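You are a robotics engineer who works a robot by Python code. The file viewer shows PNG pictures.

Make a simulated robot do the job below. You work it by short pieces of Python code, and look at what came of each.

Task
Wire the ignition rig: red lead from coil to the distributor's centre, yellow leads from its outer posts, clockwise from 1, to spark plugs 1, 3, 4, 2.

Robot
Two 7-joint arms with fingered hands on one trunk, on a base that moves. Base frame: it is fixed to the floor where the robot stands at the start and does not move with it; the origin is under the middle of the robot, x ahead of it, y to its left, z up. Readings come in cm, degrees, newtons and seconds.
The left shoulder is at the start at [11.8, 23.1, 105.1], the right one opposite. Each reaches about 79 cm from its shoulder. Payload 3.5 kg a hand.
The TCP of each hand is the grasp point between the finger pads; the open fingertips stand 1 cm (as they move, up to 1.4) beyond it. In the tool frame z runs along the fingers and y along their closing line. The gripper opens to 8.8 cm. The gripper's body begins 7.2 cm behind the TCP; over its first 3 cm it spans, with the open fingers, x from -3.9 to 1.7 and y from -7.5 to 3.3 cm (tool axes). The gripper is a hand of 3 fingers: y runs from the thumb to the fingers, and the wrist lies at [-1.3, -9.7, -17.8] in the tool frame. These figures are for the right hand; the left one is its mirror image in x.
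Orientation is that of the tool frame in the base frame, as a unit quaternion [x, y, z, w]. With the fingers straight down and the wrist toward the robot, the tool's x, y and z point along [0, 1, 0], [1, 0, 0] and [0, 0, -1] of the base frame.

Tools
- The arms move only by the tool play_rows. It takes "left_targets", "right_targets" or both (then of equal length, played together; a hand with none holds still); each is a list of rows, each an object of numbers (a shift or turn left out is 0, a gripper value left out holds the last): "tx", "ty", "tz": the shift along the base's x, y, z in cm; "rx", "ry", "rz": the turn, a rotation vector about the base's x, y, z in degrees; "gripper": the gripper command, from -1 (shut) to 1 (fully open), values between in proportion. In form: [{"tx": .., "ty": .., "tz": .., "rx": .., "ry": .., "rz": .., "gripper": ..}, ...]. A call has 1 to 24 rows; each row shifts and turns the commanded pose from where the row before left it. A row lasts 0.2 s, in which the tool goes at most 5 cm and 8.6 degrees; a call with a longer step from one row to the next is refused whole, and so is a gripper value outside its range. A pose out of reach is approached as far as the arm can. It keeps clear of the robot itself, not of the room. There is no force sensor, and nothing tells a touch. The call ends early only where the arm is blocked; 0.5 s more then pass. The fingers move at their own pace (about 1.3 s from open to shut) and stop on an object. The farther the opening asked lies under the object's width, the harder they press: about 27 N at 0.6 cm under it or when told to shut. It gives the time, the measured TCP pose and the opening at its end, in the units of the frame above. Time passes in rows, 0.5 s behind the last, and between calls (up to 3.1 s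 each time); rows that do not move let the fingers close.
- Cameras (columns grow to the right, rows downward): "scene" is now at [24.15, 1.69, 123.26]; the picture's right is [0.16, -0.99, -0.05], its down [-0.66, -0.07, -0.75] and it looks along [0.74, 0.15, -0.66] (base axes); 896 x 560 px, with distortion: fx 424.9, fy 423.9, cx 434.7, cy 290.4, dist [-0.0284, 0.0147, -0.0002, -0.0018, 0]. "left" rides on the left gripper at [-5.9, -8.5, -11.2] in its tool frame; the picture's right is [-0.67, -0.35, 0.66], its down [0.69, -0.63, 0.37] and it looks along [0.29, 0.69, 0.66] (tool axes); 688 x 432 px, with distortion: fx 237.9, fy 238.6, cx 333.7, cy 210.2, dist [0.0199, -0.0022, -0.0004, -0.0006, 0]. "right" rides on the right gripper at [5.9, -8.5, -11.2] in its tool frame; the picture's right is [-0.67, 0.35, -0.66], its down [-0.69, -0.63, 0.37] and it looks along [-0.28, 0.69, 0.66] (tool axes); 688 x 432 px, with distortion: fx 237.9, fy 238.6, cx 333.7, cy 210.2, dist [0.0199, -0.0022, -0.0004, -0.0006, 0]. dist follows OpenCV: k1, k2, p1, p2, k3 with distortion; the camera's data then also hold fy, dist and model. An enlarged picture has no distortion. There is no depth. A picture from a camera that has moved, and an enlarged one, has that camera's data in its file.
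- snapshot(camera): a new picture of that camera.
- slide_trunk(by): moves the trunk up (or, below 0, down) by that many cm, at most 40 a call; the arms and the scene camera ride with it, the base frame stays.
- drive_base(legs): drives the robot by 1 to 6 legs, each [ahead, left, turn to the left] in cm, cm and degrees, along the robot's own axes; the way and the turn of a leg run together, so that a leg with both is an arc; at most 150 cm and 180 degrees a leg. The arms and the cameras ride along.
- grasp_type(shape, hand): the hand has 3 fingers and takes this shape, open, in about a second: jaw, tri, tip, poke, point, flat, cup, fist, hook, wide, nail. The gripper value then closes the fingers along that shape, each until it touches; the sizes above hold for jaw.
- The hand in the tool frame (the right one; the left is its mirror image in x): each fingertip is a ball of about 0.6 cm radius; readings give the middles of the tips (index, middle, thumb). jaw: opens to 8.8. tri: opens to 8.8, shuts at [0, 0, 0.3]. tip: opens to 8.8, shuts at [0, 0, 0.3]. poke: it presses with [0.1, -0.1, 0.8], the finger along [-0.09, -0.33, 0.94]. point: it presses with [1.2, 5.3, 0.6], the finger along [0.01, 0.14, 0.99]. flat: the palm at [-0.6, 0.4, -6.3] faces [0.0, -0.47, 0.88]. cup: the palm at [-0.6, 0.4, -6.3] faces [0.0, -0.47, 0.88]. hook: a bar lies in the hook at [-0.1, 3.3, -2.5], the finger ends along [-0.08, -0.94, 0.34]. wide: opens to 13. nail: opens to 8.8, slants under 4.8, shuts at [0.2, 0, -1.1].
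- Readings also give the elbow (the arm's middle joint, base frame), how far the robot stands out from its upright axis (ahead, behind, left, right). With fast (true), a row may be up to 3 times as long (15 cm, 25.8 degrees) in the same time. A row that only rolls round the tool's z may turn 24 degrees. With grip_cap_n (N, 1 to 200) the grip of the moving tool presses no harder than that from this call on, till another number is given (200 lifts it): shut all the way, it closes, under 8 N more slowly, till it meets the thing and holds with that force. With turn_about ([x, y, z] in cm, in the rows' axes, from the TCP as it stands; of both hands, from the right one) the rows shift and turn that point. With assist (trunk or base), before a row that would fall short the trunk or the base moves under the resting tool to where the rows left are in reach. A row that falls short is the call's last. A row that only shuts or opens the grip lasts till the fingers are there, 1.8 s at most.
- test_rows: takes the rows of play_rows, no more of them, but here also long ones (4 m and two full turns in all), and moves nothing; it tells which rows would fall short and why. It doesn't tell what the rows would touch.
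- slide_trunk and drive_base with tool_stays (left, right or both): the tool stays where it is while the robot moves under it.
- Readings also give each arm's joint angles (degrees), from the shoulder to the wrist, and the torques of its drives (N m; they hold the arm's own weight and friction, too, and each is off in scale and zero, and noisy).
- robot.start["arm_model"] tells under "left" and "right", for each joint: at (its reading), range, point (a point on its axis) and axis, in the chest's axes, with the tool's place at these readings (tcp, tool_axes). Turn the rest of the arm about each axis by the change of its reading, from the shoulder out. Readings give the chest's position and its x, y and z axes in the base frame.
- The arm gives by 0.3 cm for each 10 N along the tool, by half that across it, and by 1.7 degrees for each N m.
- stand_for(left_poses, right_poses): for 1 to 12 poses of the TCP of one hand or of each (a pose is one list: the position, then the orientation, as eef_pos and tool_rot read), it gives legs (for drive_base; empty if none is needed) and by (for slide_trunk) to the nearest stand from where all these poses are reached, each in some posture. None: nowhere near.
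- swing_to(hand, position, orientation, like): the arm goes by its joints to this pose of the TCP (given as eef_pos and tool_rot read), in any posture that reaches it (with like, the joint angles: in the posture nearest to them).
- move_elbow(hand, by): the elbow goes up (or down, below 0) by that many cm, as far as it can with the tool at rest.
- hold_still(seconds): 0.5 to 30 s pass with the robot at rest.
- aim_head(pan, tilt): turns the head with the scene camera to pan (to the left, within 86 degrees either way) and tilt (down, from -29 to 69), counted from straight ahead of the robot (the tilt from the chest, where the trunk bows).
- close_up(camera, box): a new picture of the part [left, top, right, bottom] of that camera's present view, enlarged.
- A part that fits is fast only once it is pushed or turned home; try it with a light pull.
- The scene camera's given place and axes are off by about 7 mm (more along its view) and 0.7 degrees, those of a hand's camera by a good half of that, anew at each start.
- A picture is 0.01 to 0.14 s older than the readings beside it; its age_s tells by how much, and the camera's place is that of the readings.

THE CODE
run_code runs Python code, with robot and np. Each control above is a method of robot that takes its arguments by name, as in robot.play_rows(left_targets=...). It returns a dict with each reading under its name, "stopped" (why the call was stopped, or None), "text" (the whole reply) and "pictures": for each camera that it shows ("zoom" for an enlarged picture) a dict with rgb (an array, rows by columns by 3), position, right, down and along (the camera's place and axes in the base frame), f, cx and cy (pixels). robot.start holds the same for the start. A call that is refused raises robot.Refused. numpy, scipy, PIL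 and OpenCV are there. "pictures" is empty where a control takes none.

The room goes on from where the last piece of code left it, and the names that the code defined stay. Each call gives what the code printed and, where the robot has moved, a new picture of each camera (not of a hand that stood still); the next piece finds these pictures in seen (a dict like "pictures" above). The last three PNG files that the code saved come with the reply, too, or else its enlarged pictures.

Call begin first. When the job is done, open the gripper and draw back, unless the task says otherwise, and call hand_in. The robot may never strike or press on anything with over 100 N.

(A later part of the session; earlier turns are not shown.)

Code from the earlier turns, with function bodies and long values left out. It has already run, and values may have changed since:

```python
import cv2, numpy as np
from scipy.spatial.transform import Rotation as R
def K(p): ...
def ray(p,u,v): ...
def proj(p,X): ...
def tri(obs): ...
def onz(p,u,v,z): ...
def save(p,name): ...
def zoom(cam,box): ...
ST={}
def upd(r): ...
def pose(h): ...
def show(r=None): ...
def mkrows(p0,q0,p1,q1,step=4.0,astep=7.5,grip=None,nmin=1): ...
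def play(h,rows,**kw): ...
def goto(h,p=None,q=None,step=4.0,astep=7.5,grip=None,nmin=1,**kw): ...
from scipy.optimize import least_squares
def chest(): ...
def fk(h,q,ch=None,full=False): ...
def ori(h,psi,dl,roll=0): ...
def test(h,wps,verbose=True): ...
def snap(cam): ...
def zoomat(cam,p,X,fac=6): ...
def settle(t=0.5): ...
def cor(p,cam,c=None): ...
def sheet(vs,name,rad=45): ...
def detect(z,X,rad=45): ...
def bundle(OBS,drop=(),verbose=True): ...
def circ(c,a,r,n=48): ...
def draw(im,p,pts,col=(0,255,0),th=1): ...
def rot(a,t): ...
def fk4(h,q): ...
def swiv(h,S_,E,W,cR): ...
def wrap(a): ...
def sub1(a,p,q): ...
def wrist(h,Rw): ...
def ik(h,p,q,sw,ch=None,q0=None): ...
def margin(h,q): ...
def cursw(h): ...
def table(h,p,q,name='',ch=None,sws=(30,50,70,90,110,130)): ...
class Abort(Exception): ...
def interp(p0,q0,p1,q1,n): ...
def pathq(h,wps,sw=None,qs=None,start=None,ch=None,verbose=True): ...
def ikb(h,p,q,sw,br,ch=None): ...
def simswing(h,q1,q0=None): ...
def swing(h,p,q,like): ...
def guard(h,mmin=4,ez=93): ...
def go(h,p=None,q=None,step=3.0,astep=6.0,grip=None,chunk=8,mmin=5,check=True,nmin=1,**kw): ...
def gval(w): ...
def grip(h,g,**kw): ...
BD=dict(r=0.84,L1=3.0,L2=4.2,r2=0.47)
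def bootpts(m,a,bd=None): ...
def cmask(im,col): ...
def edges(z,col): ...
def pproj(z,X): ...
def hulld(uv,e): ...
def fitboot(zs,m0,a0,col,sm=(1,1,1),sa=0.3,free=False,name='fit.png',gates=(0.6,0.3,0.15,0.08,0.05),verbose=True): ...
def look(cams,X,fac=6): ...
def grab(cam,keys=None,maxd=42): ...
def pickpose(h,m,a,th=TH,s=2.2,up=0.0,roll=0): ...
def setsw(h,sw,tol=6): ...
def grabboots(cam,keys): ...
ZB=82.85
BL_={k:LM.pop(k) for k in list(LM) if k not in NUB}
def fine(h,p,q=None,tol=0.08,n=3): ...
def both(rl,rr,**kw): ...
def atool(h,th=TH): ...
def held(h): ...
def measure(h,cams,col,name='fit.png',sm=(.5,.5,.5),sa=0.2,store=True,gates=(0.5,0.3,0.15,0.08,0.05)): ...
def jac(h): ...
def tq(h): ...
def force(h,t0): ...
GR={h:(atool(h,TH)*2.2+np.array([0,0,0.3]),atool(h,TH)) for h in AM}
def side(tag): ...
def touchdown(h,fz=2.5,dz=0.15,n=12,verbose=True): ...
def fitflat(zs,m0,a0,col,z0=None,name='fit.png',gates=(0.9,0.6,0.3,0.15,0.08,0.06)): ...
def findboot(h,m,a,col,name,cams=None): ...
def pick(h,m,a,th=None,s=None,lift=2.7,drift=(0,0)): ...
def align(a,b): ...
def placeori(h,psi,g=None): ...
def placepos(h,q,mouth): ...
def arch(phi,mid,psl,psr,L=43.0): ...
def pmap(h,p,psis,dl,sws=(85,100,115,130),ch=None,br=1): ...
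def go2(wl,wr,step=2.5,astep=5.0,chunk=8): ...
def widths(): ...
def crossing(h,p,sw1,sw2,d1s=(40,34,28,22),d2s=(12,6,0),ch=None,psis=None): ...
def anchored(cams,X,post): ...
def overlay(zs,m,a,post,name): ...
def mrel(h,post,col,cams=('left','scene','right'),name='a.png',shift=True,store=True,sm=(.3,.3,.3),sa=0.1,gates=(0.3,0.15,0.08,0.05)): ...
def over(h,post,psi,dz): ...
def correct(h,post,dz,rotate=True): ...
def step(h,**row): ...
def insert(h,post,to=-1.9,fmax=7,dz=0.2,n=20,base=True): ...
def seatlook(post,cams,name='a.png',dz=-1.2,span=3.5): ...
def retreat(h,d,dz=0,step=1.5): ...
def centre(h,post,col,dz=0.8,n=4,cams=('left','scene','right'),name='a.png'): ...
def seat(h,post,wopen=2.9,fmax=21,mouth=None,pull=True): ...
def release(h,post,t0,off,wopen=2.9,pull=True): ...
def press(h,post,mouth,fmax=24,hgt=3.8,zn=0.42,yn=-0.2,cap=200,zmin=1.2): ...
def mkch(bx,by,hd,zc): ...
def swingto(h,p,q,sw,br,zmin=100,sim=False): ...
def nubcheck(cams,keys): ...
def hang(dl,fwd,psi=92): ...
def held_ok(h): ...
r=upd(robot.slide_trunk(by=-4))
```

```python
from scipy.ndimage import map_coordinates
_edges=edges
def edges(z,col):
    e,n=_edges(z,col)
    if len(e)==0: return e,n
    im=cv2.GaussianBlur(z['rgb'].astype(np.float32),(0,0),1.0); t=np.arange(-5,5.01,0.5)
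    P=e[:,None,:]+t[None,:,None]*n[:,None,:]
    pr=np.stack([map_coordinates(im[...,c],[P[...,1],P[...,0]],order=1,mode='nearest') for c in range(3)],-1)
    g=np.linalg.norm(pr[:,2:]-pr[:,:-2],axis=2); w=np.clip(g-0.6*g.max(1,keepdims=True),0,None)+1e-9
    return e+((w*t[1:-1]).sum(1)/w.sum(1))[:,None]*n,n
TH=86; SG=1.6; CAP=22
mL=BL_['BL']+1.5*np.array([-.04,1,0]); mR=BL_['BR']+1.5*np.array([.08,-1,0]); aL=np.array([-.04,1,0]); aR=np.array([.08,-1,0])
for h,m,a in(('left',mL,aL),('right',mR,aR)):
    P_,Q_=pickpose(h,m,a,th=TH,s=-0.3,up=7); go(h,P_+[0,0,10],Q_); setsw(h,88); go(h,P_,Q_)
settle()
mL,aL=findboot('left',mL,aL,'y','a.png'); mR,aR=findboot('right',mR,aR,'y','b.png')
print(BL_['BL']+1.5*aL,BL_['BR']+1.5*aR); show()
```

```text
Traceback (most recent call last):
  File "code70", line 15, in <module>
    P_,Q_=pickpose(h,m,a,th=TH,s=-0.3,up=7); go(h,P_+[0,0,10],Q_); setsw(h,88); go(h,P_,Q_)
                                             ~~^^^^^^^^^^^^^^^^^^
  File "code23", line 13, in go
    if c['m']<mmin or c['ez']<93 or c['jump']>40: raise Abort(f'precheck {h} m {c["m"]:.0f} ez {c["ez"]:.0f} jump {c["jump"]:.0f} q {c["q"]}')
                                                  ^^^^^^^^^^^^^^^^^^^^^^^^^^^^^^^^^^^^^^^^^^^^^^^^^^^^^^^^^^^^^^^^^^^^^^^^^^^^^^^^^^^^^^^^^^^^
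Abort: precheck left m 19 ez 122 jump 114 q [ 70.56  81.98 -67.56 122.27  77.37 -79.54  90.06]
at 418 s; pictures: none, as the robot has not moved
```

```python
for h,m,a in(('left',mL,aL),('right',mR,aR)):
    P_,Q_=pickpose(h,m,a,th=TH,s=-0.3,up=7); swingto(h,P_+[0,0,11],Q_,88,-1,zmin=98); go(h,P_,Q_)
settle()
mL,aL=findboot('left',mL,aL,'y','a.png'); mR,aR=findboot('right',mR,aR,'y','b.png')
print(BL_['BL']+1.5*aL,BL_['BR']+1.5*aR); show()
```

```text
swing left [ 57.  78. -48. 122.  81. -90.  88.] tcp box [ 58.45  36.03 101.1 ] [ 64.5   45.01 118.03]
  -> [56.6, 77.5, -47.9, 122.3, 80.9, -90.5, 88.1]
swing right [ 48.  82. -40. 110.  83. -75.  60.] tcp box [ 58.22 -26.96 101.1 ] [ 67.36 -24.12 118.32]
  -> [47.6, 82.0, -39.0, 111.0, 83.7, -75.0, 60.1]
flat mouth [64.54 35.73 82.85] axis [-0.042, 0.999, 0.0] n [298] grow 0.019
flat mouth [ 67.31 -26.57  82.85] axis [0.044, -0.999, 0.0] n [290] grow 0.014
[64.5  35.73 82.84] [ 67.28 -26.65  82.84]
left [64.37 35.83 89.93] x [-0.04  1.    0.07] y [1.   0.04 0.  ] z [ 0.    0.07 -1.  ] w 3.49 q [44.4, 69.5, -52.5, 117.5, 59.4, -80.6, 87.9] elb [35.6, 57.41, 112.01]
right [ 67.47 -26.95  90.1 ] x [-0.08  0.99 -0.07] y [1.   0.08 0.  ] z [ 0.01 -0.07 -1.  ] w 3.3 q [37.8, 73.0, -42.8, 105.9, 65.2, -64.5, 59.6] elb [33.55, -42.67, 112.35]
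t 423.2 base [15.89, 7.79, 0.0] chest [16.03, 7.87, 119.38] trunk [-26.7, 18.7] out [56.8, 25.7, 56.0, 57.6]
at 423 s; pictures: scene, right, left, a.png, b.png
```

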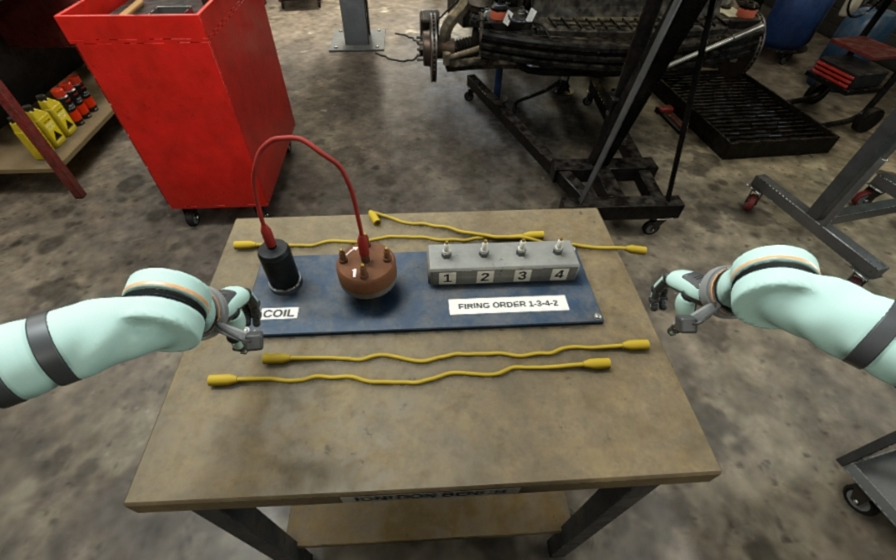

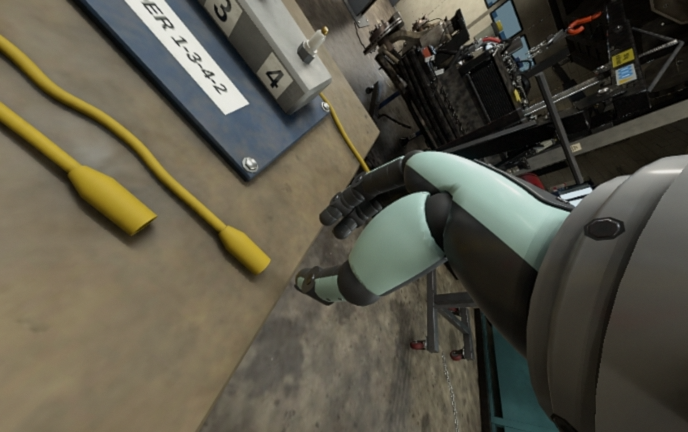

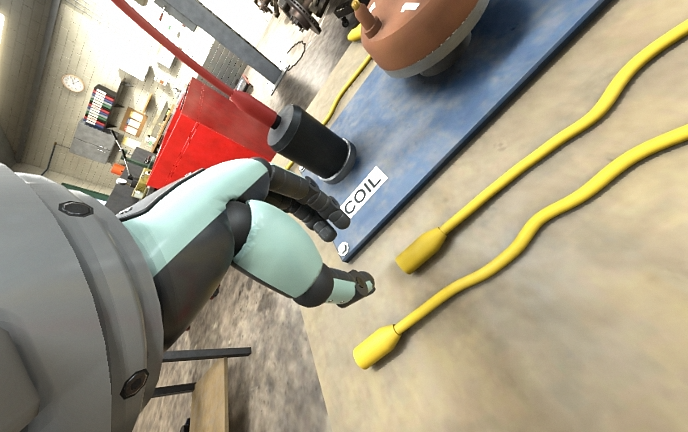

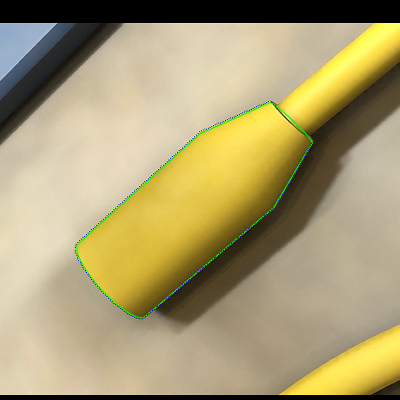

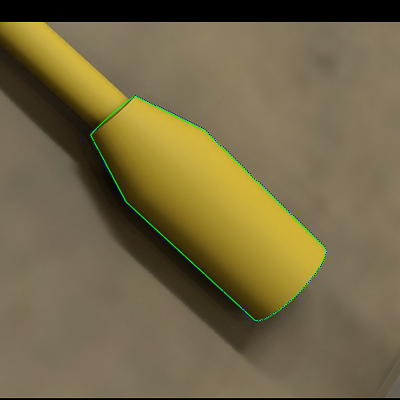

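```python
BD.update(r=0.85,L1=3.0,L2=4.2,r2=0.475)
grip('left',gval(3.3))
pick('left',mL,aL,lift=0); pick('right',mR,aR,lift=0)
def archpose(phi,mid,psl,psr,L=59.2,yaw=-0.045):
    f=np.radians(phi); ch=(L-5.2)*np.sinc(f/np.pi)+5.2*np.cos(f)
    return (np.array(mid)+[yaw*ch/2,ch/2,0],ori('left',psl,180-TH-phi)),(np.array(mid)+[-yaw*ch/2,-ch/2,0],ori('right',psr,180-TH-phi))
mid0=(pose('left')[0]+pose('right')[0])/2; print(mid0,np.linalg.norm(pose('left')[0]-pose('right')[0]))
both([dict(tz=0.3,ty=-0.05)]*4,[dict(tz=0.3,ty=0.05)]*4); print(widths())
go2(*archpose(15,mid0+[0,0,2.0],-87.5,92.5,L=58.3),step=1,astep=3); print(widths())
go2(*archpose(30,mid0+[0,1,4.0],-87.5,92.5,L=58.3),step=1,astep=3); print(widths()); settle()
_=measure('left',['left','scene'],'y','a.png'); _=measure('right',['right','scene'],'y','b.png')
```

```text
fine [ 0.07  0.02 -0.07]
down [64.7  34.19 83.19] [ 0.49 -0.56  3.77]
closed 1.27 [[-0.72, 1.1, 0.28], [0.76, 1.22, 0.32], [0.08, -1.14, 0.12]]
fine [-0.08 -0.14  0.05]
down [ 67.16 -25.16  83.1 ] [ 0.63 -0.22  4.71]
closed 1.3 [[0.71, 1.15, 0.32], [-0.74, 1.02, 0.28], [0.0, -1.34, 0.2]]
[65.88  4.61 83.16] 59.48994789037893
(1.01, 1.05)
(1.0, 1.04)
(1.04, 0.94)
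mouth [63.92 34.51 86.54] axis [-0.117, 0.862, -0.493] n [156, 101] 
left in tool: mouth [ 1.36 -0.69 -0.15] axis [0.995, -0.073, 0.061] s 1.4 nearest [-0.03 -0.58 -0.24] theta 86
mouth [ 67.16 -23.2   86.1 ] axis [-0.066, -0.918, -0.392] n [149, 92] 
right in tool: mouth [-1.63 -0.02  0.25] axis [-0.993, -0.106, -0.043] s 1.61 nearest [-0.03  0.15  0.32] theta 92
at 450 s; pictures: scene, right, left, a.png, b.png
```

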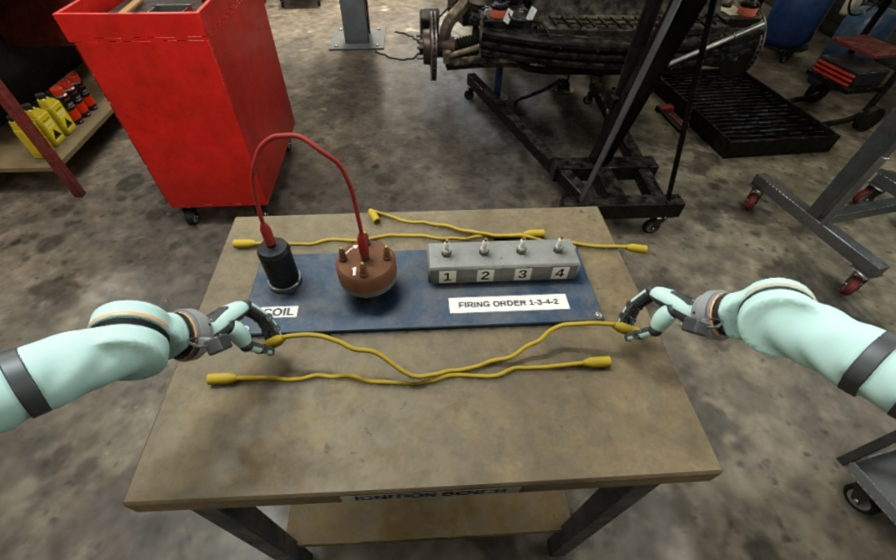

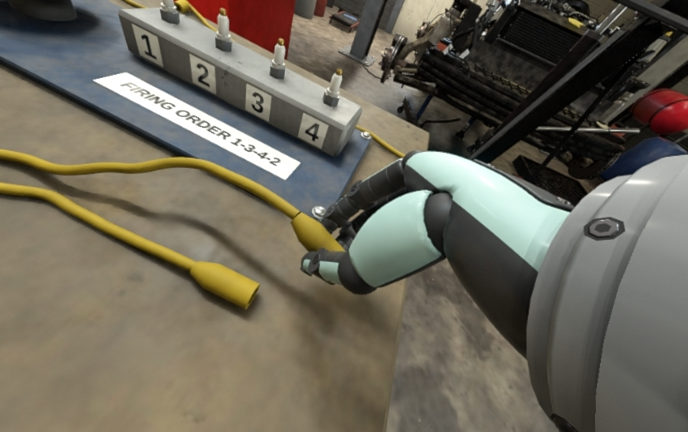

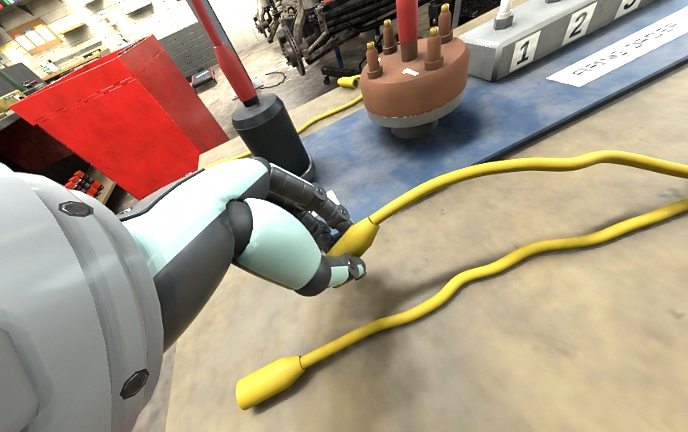

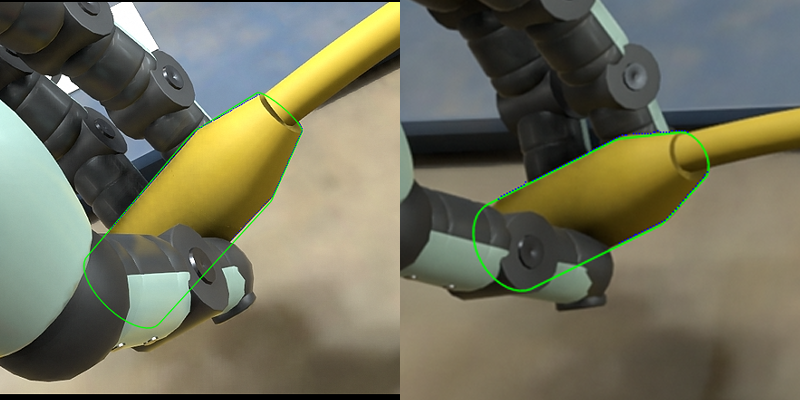

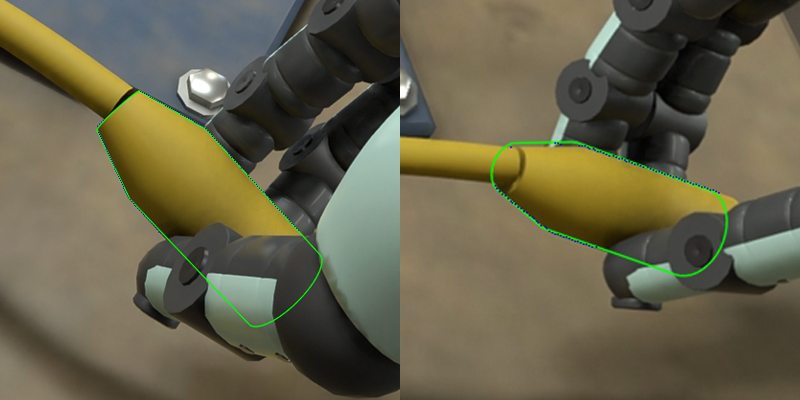

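```python
def inhand(h,col,name,cams=None):
    m0,a0=held(h); zs=look(cams or [h],m0-2*a0); p,q=pose(h); Mq=q.as_matrix()
    tips=np.array(ST[h+'_fingertips']); y0=(tips[:2,1].mean()+tips[2,1])/2
    E=[edges(z,col) for z in zs]; g0,ga=GR[h]
    un=lambda x:(x[:3],(ga+[0,x[3],x[4]])/np.linalg.norm(ga+[0,x[3],x[4]]))
    w=lambda x:(p+Mq@un(x)[0],Mq@un(x)[1])
    x=np.r_[g0,0,0]; sc=[((m0-z['position'])@z['along'])/z['f'] for z in zs]
    for gate in(0.5,0.3,0.15,0.08,0.05):
        sel=[]
        for z,(e,n),s in zip(zs,E,sc):
            if len(e)==0: sel.append(e);continue
            d,hn=hulld(pproj(z,bootpts(*w(x))),e); sel.append(e[(np.abs(d*s)<gate)&((hn*n).sum(1)>0.88)])
        def f(x):
            m,a=un(x); c=m-a*(m@a); P=bootpts(*w(x))
            return np.concatenate([hulld(pproj(z,P),e)[0]*s/gate*3*np.sqrt(min(1,120/len(e))) for z,e,s in zip(zs,sel,sc) if len(e)]+[(m-g0)/0.6,[(c[1]-y0)/0.02]*4,[a[1]/0.03,x[4]/0.3]])
        x=least_squares(f,x,loss='soft_l1',f_scale=0.7,x_scale=0.1,max_nfev=25).x
    m,a=un(x); c=m-a*(m@a); GR[h]=(m,a)
    if name: overlay(zs,*w(x),None,name)
    print(h,'s',round(m@a,2),'nearest',c,'theta',round(np.degrees(np.arccos(a[2]))),'ay',round(a[1],3),'n',[len(e) for e in sel],'w',ST[h+'_gripper_width'])
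def chk(col='y'):
    settle(); inhand('left',col,None); inhand('right',col,None)
chk()
go2(([64.5,31,90.5],ori('left',-85,50)),([67,-15,90.5],ori('right',93,50)),step=1.2,astep=3); chk()
go2(([65,30,95],ori('left',-80,38)),([68,-6,95],ori('right',93,38)),step=1.2,astep=3); chk(); show()
```

```text
left s 1.53 nearest [-0.03 -0.16  0.24] theta 83 ay 0.011 n [150] w 0.97
right s 1.57 nearest [ 0.01 -0.11  0.01] theta 94 ay -0.128 n [160] w 1.09
left s 1.65 nearest [-0.01 -0.12  0.1 ] theta 85 ay -0.03 n [152] w 1.03
right s 1.55 nearest [-0.    0.04  0.01] theta 94 ay -0.001 n [0] w 0.02
left s 1.66 nearest [-0.   -0.15  0.22] theta 86 ay 0.083 n [174] w 0.93
right s 2.33 nearest [0.32 0.   1.23] theta 75 ay -0.011 n [40] w 0.02
left [65.02 29.83 95.02] x [-0.11  0.6  -0.79] y [ 0.98  0.17 -0.  ] z [ 0.13 -0.78 -0.61] w 0.93 q [26.1, 73.7, -37.5, 114.8, 62.7, -24.3, 85.8] elb [30.21, 59.56, 110.47]
right [68.14 -6.21 94.97] x [-0.03  0.61  0.79] y [ 1.    0.05 -0.  ] z [-0.04  0.79 -0.61] w 0.02 q [37.9, 59.0, -40.7, 103.6, 86.0, -34.3, 59.8] elb [36.38, -38.59, 106.5]
t 457.7 base [15.89, 7.79, 0.0] chest [16.06, 8.01, 119.16] trunk [-26.7, 18.7] out [56.1, 25.7, 58.7, 54.4]
at 458 s; pictures: scene, right, left, 1007_zoom.png, 1012_zoom.png, 1014_zoom.png
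```

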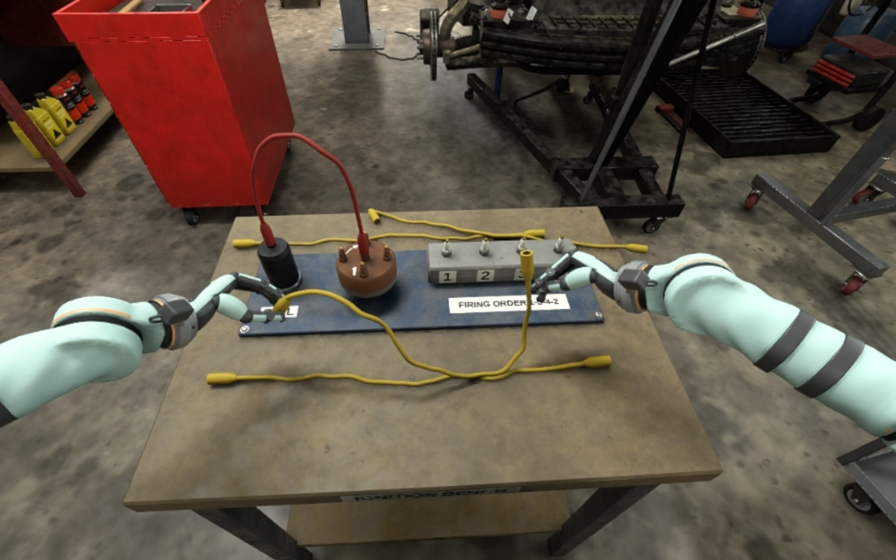

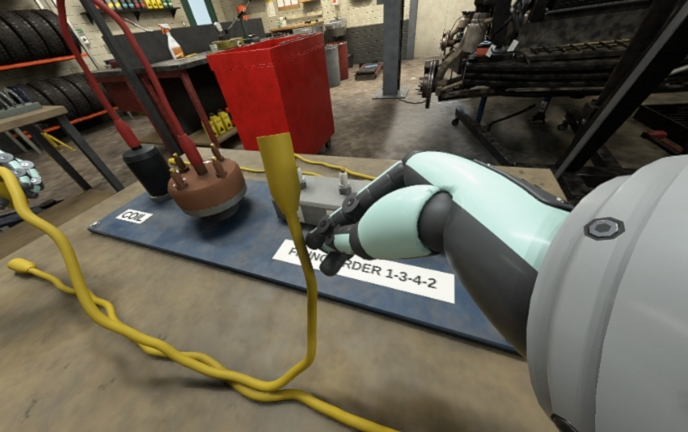

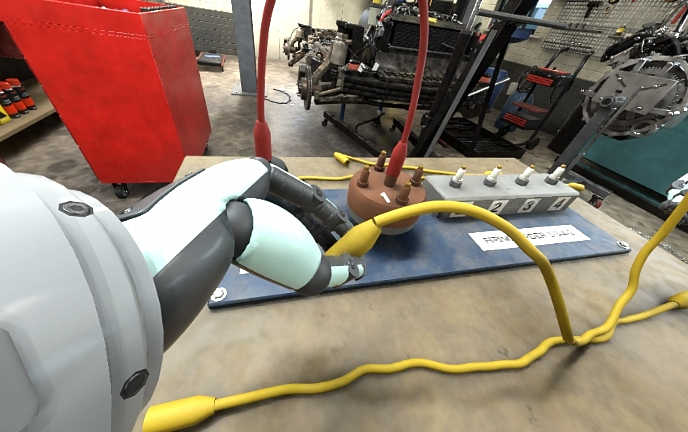

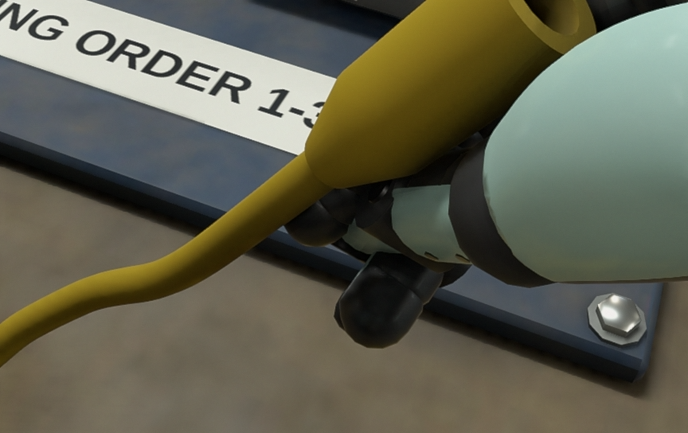

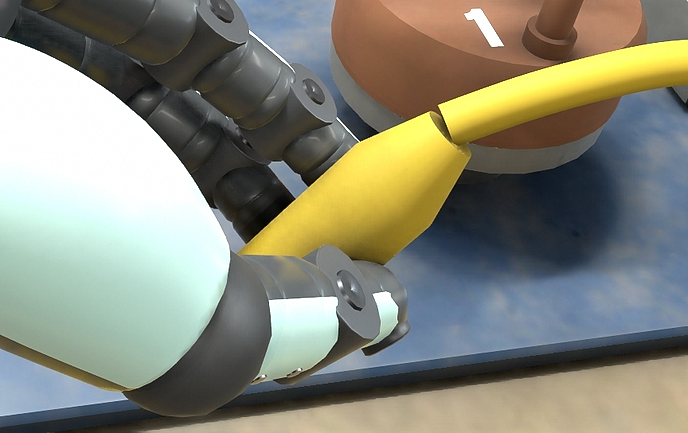

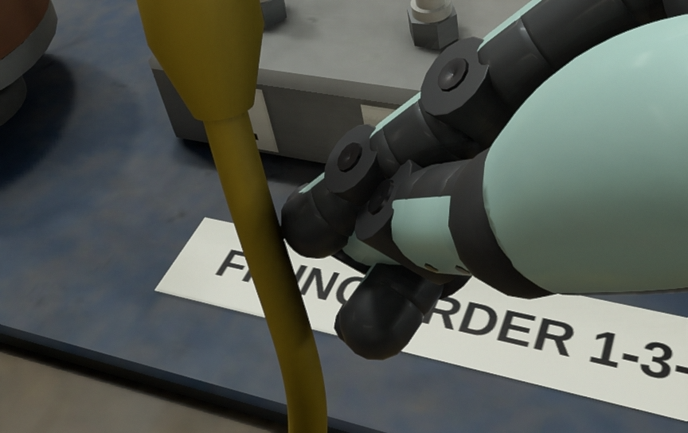

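```python
grip('left',-1,grip_cap_n=27)
go('right',[68,-14,97],ori('right',93,40),step=1); settle(1.5); inhand('left','y','a.png'); show()
```

```text
left s 1.66 nearest [-0.01  0.25  0.22] theta 86 ay -0.001 n [0] w 0.0
left [65.02 29.82 95.02] x [-0.11  0.6  -0.79] y [ 0.98  0.17 -0.  ] z [ 0.13 -0.78 -0.61] w 0.0 q [26.2, 73.7, -37.5, 114.7, 62.8, -24.2, 85.8] elb [30.21, 59.56, 110.47]
right [ 67.97 -13.93  96.93] x [-0.03  0.64  0.77] y [ 1.    0.05 -0.  ] z [-0.04  0.77 -0.64] w 0.02 q [33.5, 68.0, -34.0, 101.6, 107.0, -37.5, 42.2] elb [33.36, -41.67, 109.32]
t 465.6 base [15.89, 7.79, 0.0] chest [16.04, 8.0, 119.16] trunk [-26.7, 18.7] out [55.8, 25.7, 58.7, 57.2]
at 466 s; pictures: scene, right, left, a.png
```

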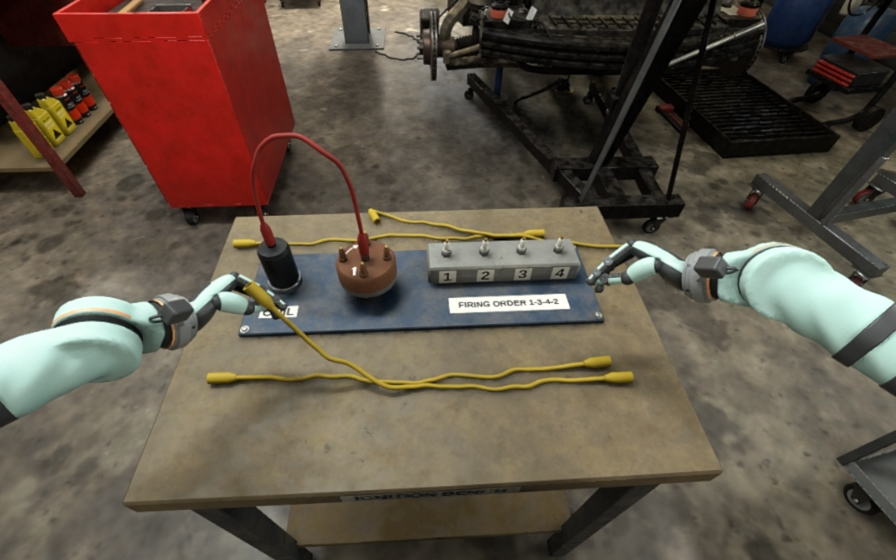

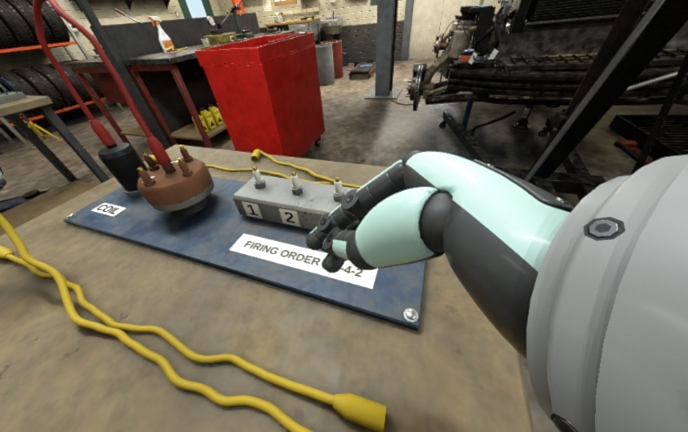

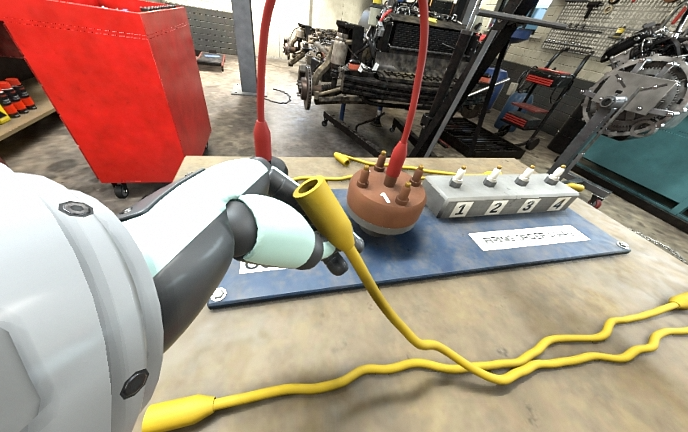

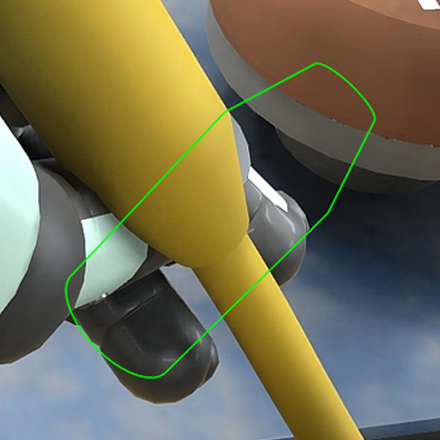

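```python
go('left',[65,34,89],ori('left',-85,45),step=1,astep=3); go('left',[65,40,87],step=1)
go('left',[65,47,88],step=1.5); go('left',[62,47,100],ori('left',-85,75))
grip('left',gval(4.5),grip_cap_n=200); grip('right',gval(3.4),grip_cap_n=200)
go('right',[62,-22,100],ori('right',93,80)); settle(1); show()
```

```text
left [ 61.98  47.   100.  ] x [-0.08  0.96 -0.25] y [1.   0.09 0.  ] z [ 0.03 -0.25 -0.97] w 1.5 q [35.2, 102.6, -43.3, 114.4, 92.6, -39.1, 54.6] elb [25.6, 60.93, 125.38]
right [ 61.95 -21.86 100.02] x [-0.05  0.98  0.18] y [1.   0.05 0.  ] z [-0.01  0.18 -0.98] w 3.09 q [41.4, 89.3, -39.6, 122.9, 83.0, -60.3, 70.5] elb [30.44, -44.91, 120.47]
t 485.3 base [15.89, 7.79, 0.0] chest [15.95, 7.88, 119.51] trunk [-26.7, 18.7] out [51.3, 25.7, 60.2, 59.5]
at 485 s; pictures: scene, right, left
```

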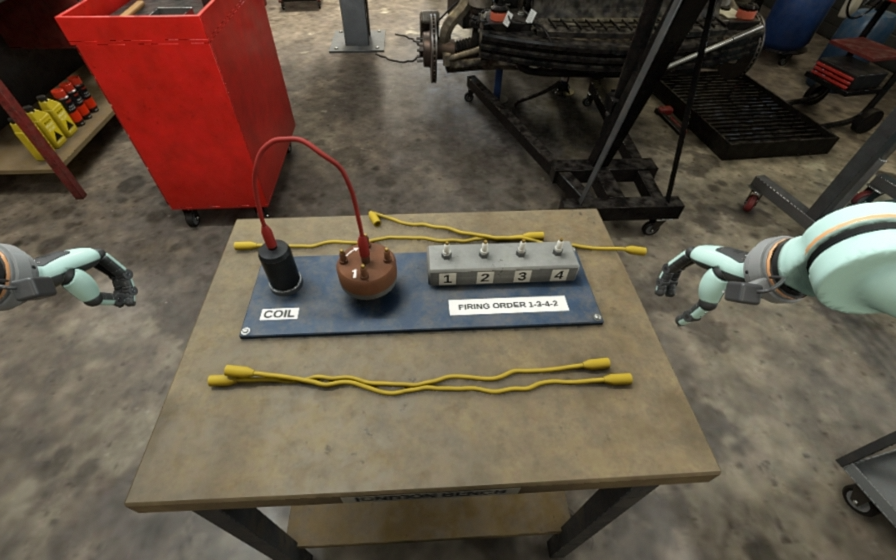

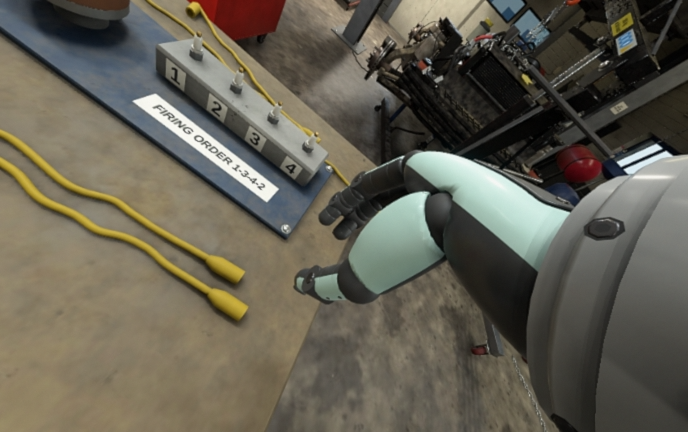

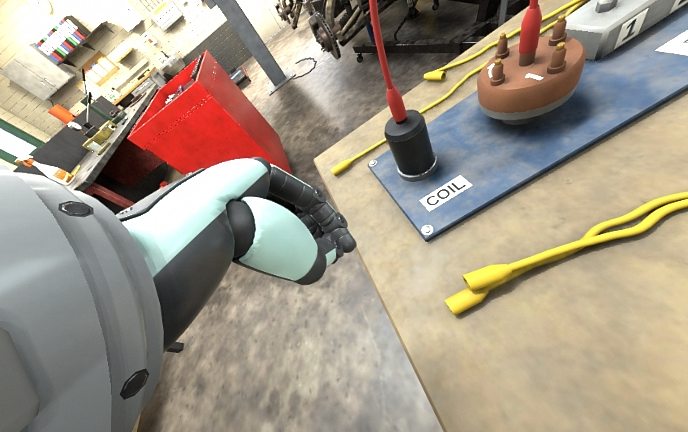

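```python
print(ST['left_fingertips'])
grip('left',1); settle(1); print(ST['left_gripper_width'],ST['left_fingertips'])
if ST['left_gripper_width']<7:
    upd(robot.grasp_type(shape='jaw',hand='left')); settle(1); print(ST['left_gripper_width'],ST['left_fingertips'])
z=zoom('scene',[200,340,430,420]); z=zoom('scene',[410,340,640,420])
```

```text
[[-0.53, 0.0, -0.35], [0.82, 0.08, -0.71], [0.12, 0.83, -0.61]]
8.72 [[-0.6, 4.81, 0.29], [0.72, 5.02, 0.3], [0.04, -5.02, 0.15]]
at 490 s; pictures: scene, left, 1034_zoom.png, 1035_zoom.png
```

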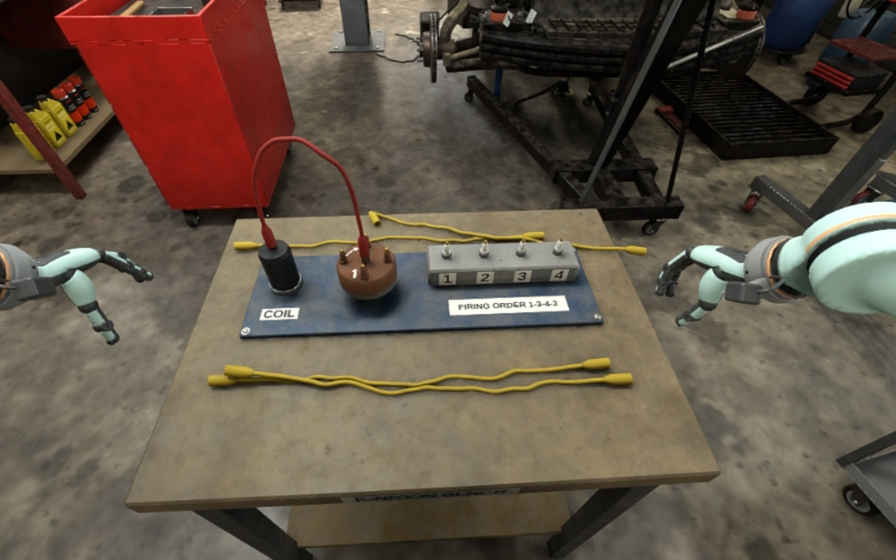

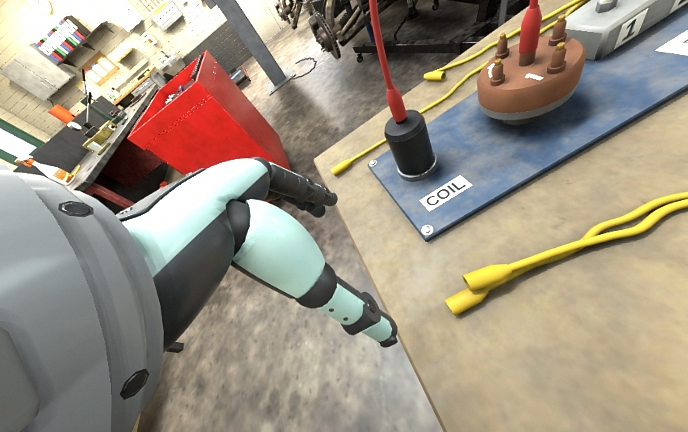

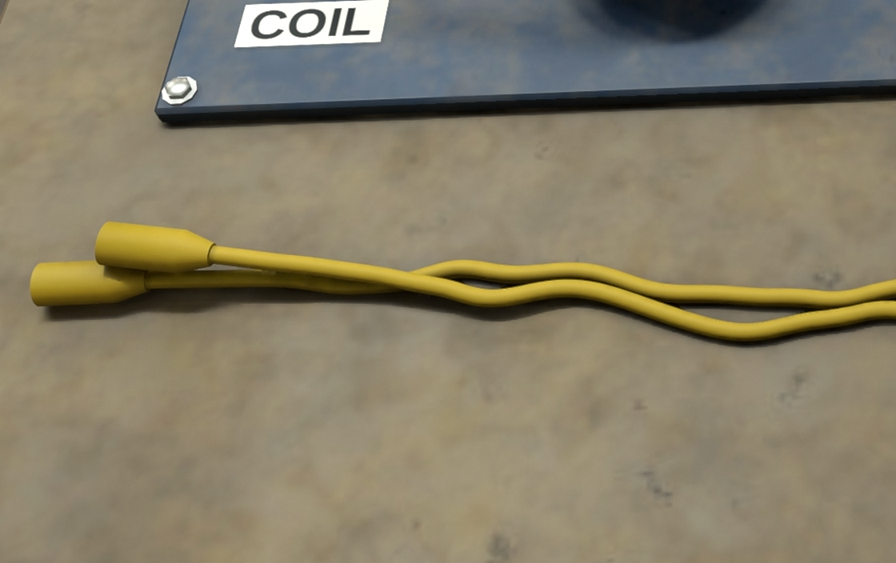

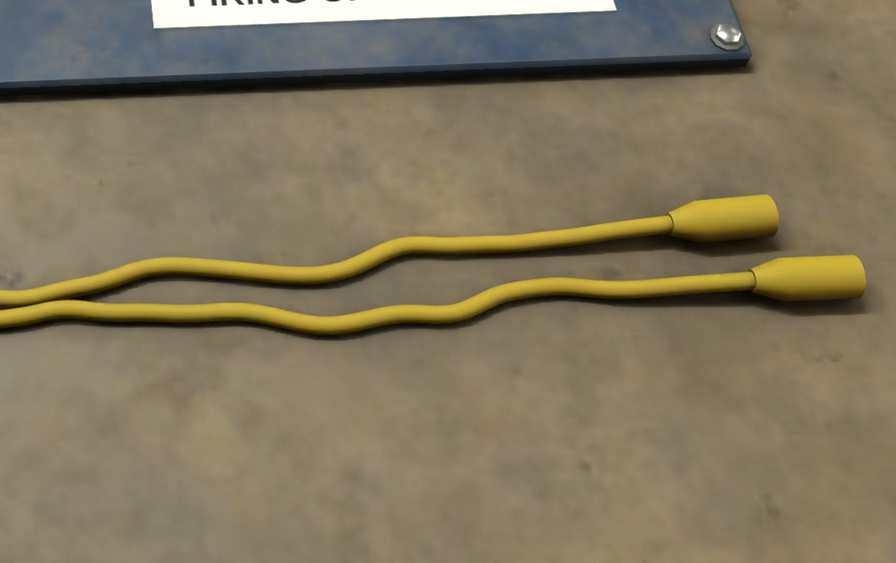

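```python
CAP=14; TH=84
S_=cor(snap('scene'),'scene'); m0=onz(S_,632,379,ZB); t0_=onz(S_,606,380,ZB); print(m0,t0_)
mR,aR=findboot('right',m0,m0-t0_,'y','b.png')
P_,Q_=pickpose('right',mR,aR,th=TH,s=-0.3,up=7); go('right',P_,Q_); settle()
mR,aR=findboot('right',mR,aR,'y','b.png')
pick('right',mR,aR,lift=1.8)
p,q=pose('right')
go('right',[55.5,-19.5,90],ori('right',78,108),step=1,astep=2.5); settle(); inhand('right','y','a.png')
upd(robot.grasp_type(shape='jaw',hand='left')); grip('left',gval(5.5))
c=pathq('left',[([58,20,104],ori('left',-90,70)),([58,0,95],ori('left',-98,70)),([58,-1,83.3],ori('left',-98,70)),([59,9,87],ori('left',-95,75))])
```

```text
[ 60.93 -22.22  82.85] [ 60.77 -18.09  82.85]
flat mouth [ 61.12 -21.91  82.85] axis [0.045, -0.999, 0.0] n [251] grow -0.004
flat mouth [ 61.05 -21.92  82.85] axis [0.041, -0.999, 0.0] n [287] grow -0.007
fine [-0.02 -0.01 -0.02]
down [ 61.04 -20.44  83.04] [ 0.43 -0.97  3.01]
closed 0.88 [[0.73, 1.32, 0.25], [-0.69, 1.2, 0.42], [0.0, -1.25, 0.26]]
lifted 0.87 [[0.74, 1.23, 0.34], [-0.69, 1.2, 0.42], [0.0, -1.25, 0.26]]
right s 1.63 nearest [ 0.01 -0.01  0.13] theta 86 ay -0.068 n [144] w 0.83
   left [ 58.  20. 104.] sw 109 [100  76 -94 137  69 -63 124] minmargin 7 ez 126 jump 12
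   left [58.  0. 95.] sw 109 [ 98  32 -97 114  59 -69 142] minmargin 7 ez 123 jump 12
   left [58.  -1.  83.3] sw 109 [  87   21 -107  100   42  -63  147] minmargin 7 ez 115 jump 12
   left [59.  9. 87.] sw 109 [  87   39 -104  116   46  -69  141] minmargin 7 ez 115 jump 12
at 507 s; pictures: scene, right, left, b.png, a.png
```

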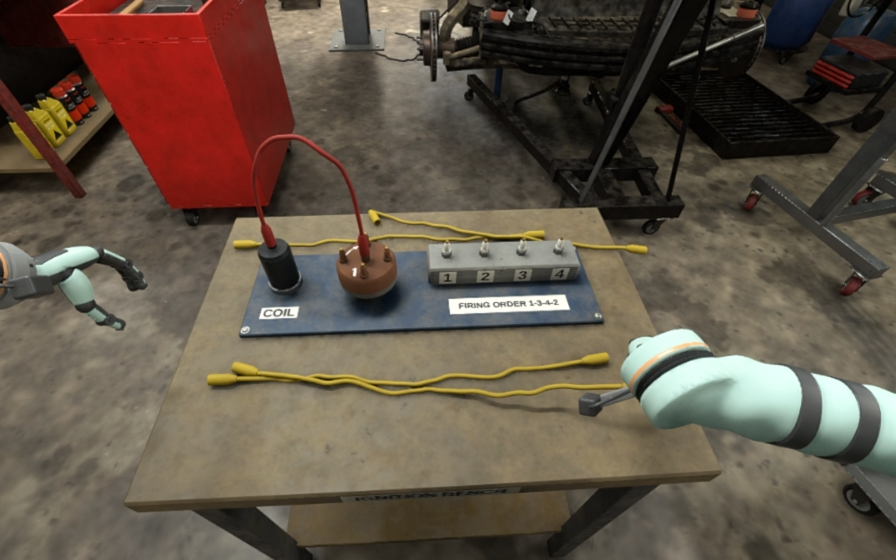

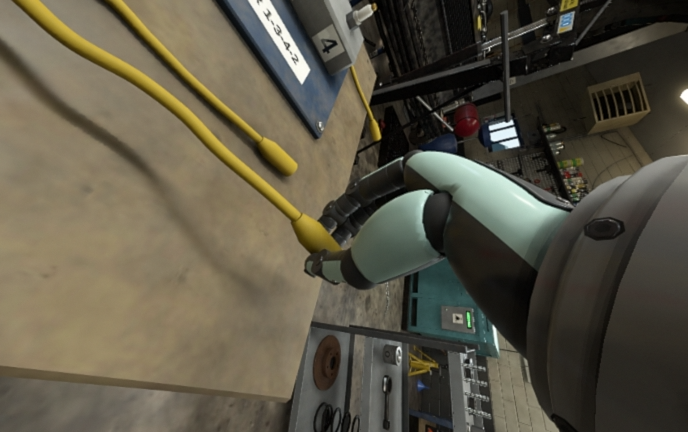

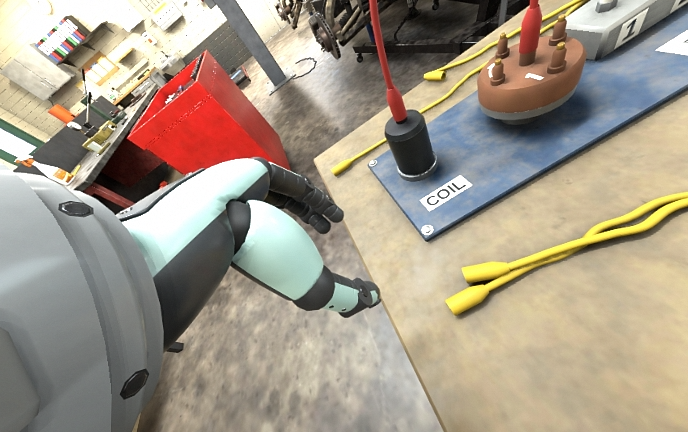

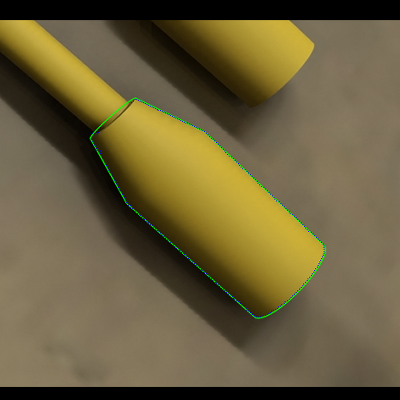

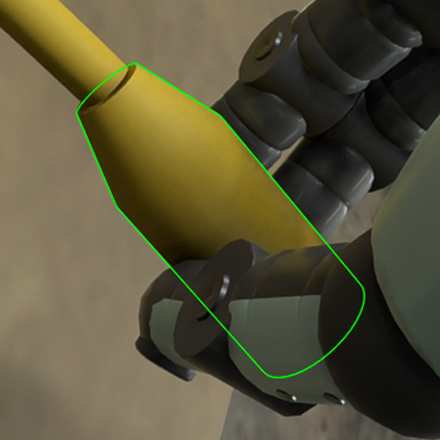

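```python
S_=cor(snap('scene'),'scene')
for uv in[(505,395),(540,388),(470,394),(435,391),(395,393)]: print(uv,[onz(S_,*uv,z) for z in(82.4,84,85.5,87)])
setsw('left',92)
go('left',[59,22,102],ori('left',-90,70)); setsw('left',92)
go('left',[58,-2.5,93],ori('left',-97,68)); settle(); show()
go('left',[57.8,-2.5,83.6],step=1.5); settle(); show()
```

```text
(505, 395) [array([58.37, -2.12, 82.4 ]), array([57.55, -1.83, 84.  ]), array([56.78, -1.55, 85.5 ]), array([56.01, -1.28, 87.  ])]
(540, 388) [array([59.52, -7.61, 82.4 ]), array([58.67, -7.17, 84.  ]), array([57.87, -6.75, 85.5 ]), array([57.07, -6.34, 87.  ])]
(470, 394) [array([58.54,  3.16, 82.4 ]), array([57.72,  3.31, 84.  ]), array([56.94,  3.45, 85.5 ]), array([56.17,  3.59, 87.  ])]
(435, 391) [array([59.05,  8.44, 82.4 ]), array([58.21,  8.45, 84.  ]), array([57.42,  8.45, 85.5 ]), array([56.64,  8.46, 87.  ])]
(395, 393) [array([58.71, 14.49, 82.4 ]), array([57.88, 14.33, 84.  ]), array([57.11, 14.18, 85.5 ]), array([56.33, 14.03, 87.  ])]
left sw 92 [10.4, 90.0, -7.5, 113.2, 93.0, -56.9, 55.6]
left sw 90 [64.9, 73.9, -58.2, 135.5, 73.6, -75.9, 111.8]
left [58.15 -2.69 92.89] x [ 0.11  0.92 -0.38] y [ 0.99 -0.12 -0.  ] z [-0.05 -0.37 -0.93] w 5.54 q [70.6, 23.8, -73.0, 108.9, 55.7, -88.5, 127.2] elb [49.87, 34.74, 108.53]
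right [ 55.52 -19.56  90.08] x [ 0.2   0.93 -0.31] y [ 0.98 -0.21 -0.01] z [-0.07 -0.3  -0.95] w 0.9 q [40.8, 63.2, -53.7, 134.0, 71.1, -128.9, 120.9] elb [36.45, -40.03, 108.43]
t 515.6 base [15.89, 7.79, 0.0] chest [16.25, 7.78, 119.1] trunk [-26.7, 18.7] out [48.2, 25.7, 32.6, 54.5]
left [57.71 -2.41 83.63] x [ 0.11  0.92 -0.38] y [ 0.99 -0.12 -0.  ] z [-0.05 -0.37 -0.93] w 5.54 q [61.9, 21.1, -79.6, 100.6, 40.4, -77.1, 124.2] elb [47.1, 34.83, 103.81]
right [ 55.51 -19.55  90.09] x [ 0.2   0.93 -0.31] y [ 0.98 -0.21 -0.01] z [-0.07 -0.3  -0.95] w 0.89 q [40.8, 63.2, -53.7, 134.0, 71.1, -128.9, 121.0] elb [36.45, -40.03, 108.43]
t 518.6 base [15.89, 7.79, 0.0] chest [16.24, 7.79, 119.08] trunk [-26.7, 18.7] out [47.8, 25.7, 32.6, 54.5]
at 519 s; pictures: scene, left
```

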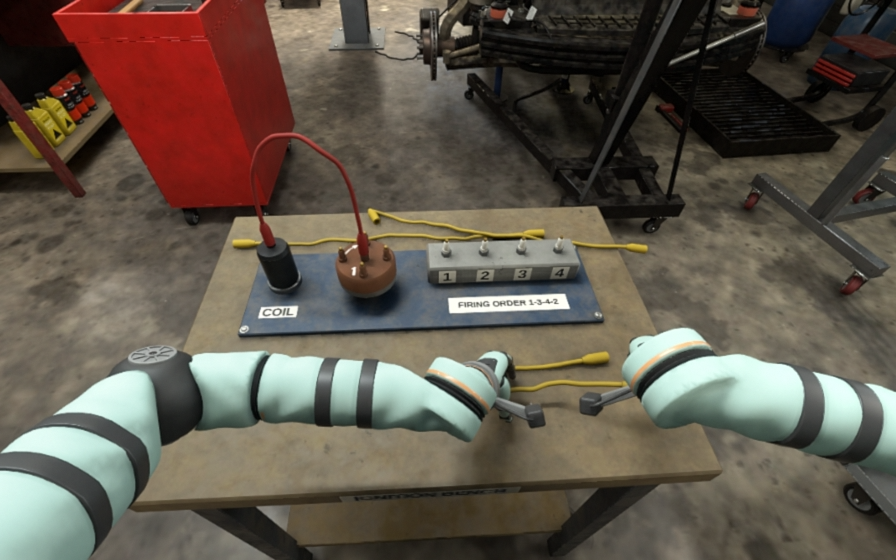

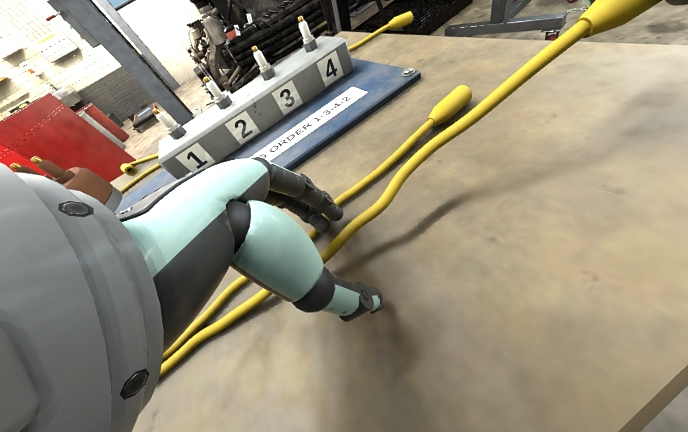

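```python
go('right',[55.5,-18.6,92.5],ori('right',78,112),step=0.8,astep=2); settle(); held_ok('right')
go('left',pose('left')[0]-[0.3,0,0.2],check=False); settle()
def cablecut(p,yv,zr=(82.2,90),xr=(50,66)):
    m=cmask(p['rgb'],'y'); xs=np.arange(xr[0],xr[1],0.1); zs=np.arange(zr[0],zr[1],0.1); X,Z=np.meshgrid(xs,zs)
    uv=proj(p,np.stack([X.ravel(),np.full(X.size,yv),Z.ravel()],1)); H,W=m.shape
    ok=(uv[:,0]>0)&(uv[:,0]<W-1)&(uv[:,1]>0)&(uv[:,1]<H-1); o=np.zeros(X.size); o[ok]=m[uv[ok,1].round().astype(int),uv[ok,0].round().astype(int)]
    return X,Z,o.reshape(X.shape)
pl_=cor(snap('left'),'left'); pr_=cor(snap('right'),'right'); ps_=cor(zoom('scene',[450,340,640,440]),'scene')
for yv in(-4,-6):
    X,Z,a=cablecut(pl_,yv); _,_,b=cablecut(ps_,yv); _,_,c=cablecut(pr_,yv); k=(a*b*c)>0
    if k.any(): print(yv,X[k].mean(),Z[k].min(),Z[k].mean(),Z[k].max(),k.sum())
grip('left',-0.98,grip_cap_n=4); settle(1); print(ST['left_gripper_width'],ST['left_fingertips'])
z=look(['left'],pose('left')[0],3)[0]; save(z,'a.png')
```

```text
-4 58.281065088757515 82.99999999999996 85.08816568047321 87.19999999999972 169
-6 59.27607843137268 82.2 85.16901960784297 88.69999999999963 255
0.0 [[-0.7, 0.2, 0.39], [1.02, -0.07, 0.45], [0.08, -0.42, 0.43]]
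at 525 s; pictures: scene, right, left, a.png
```

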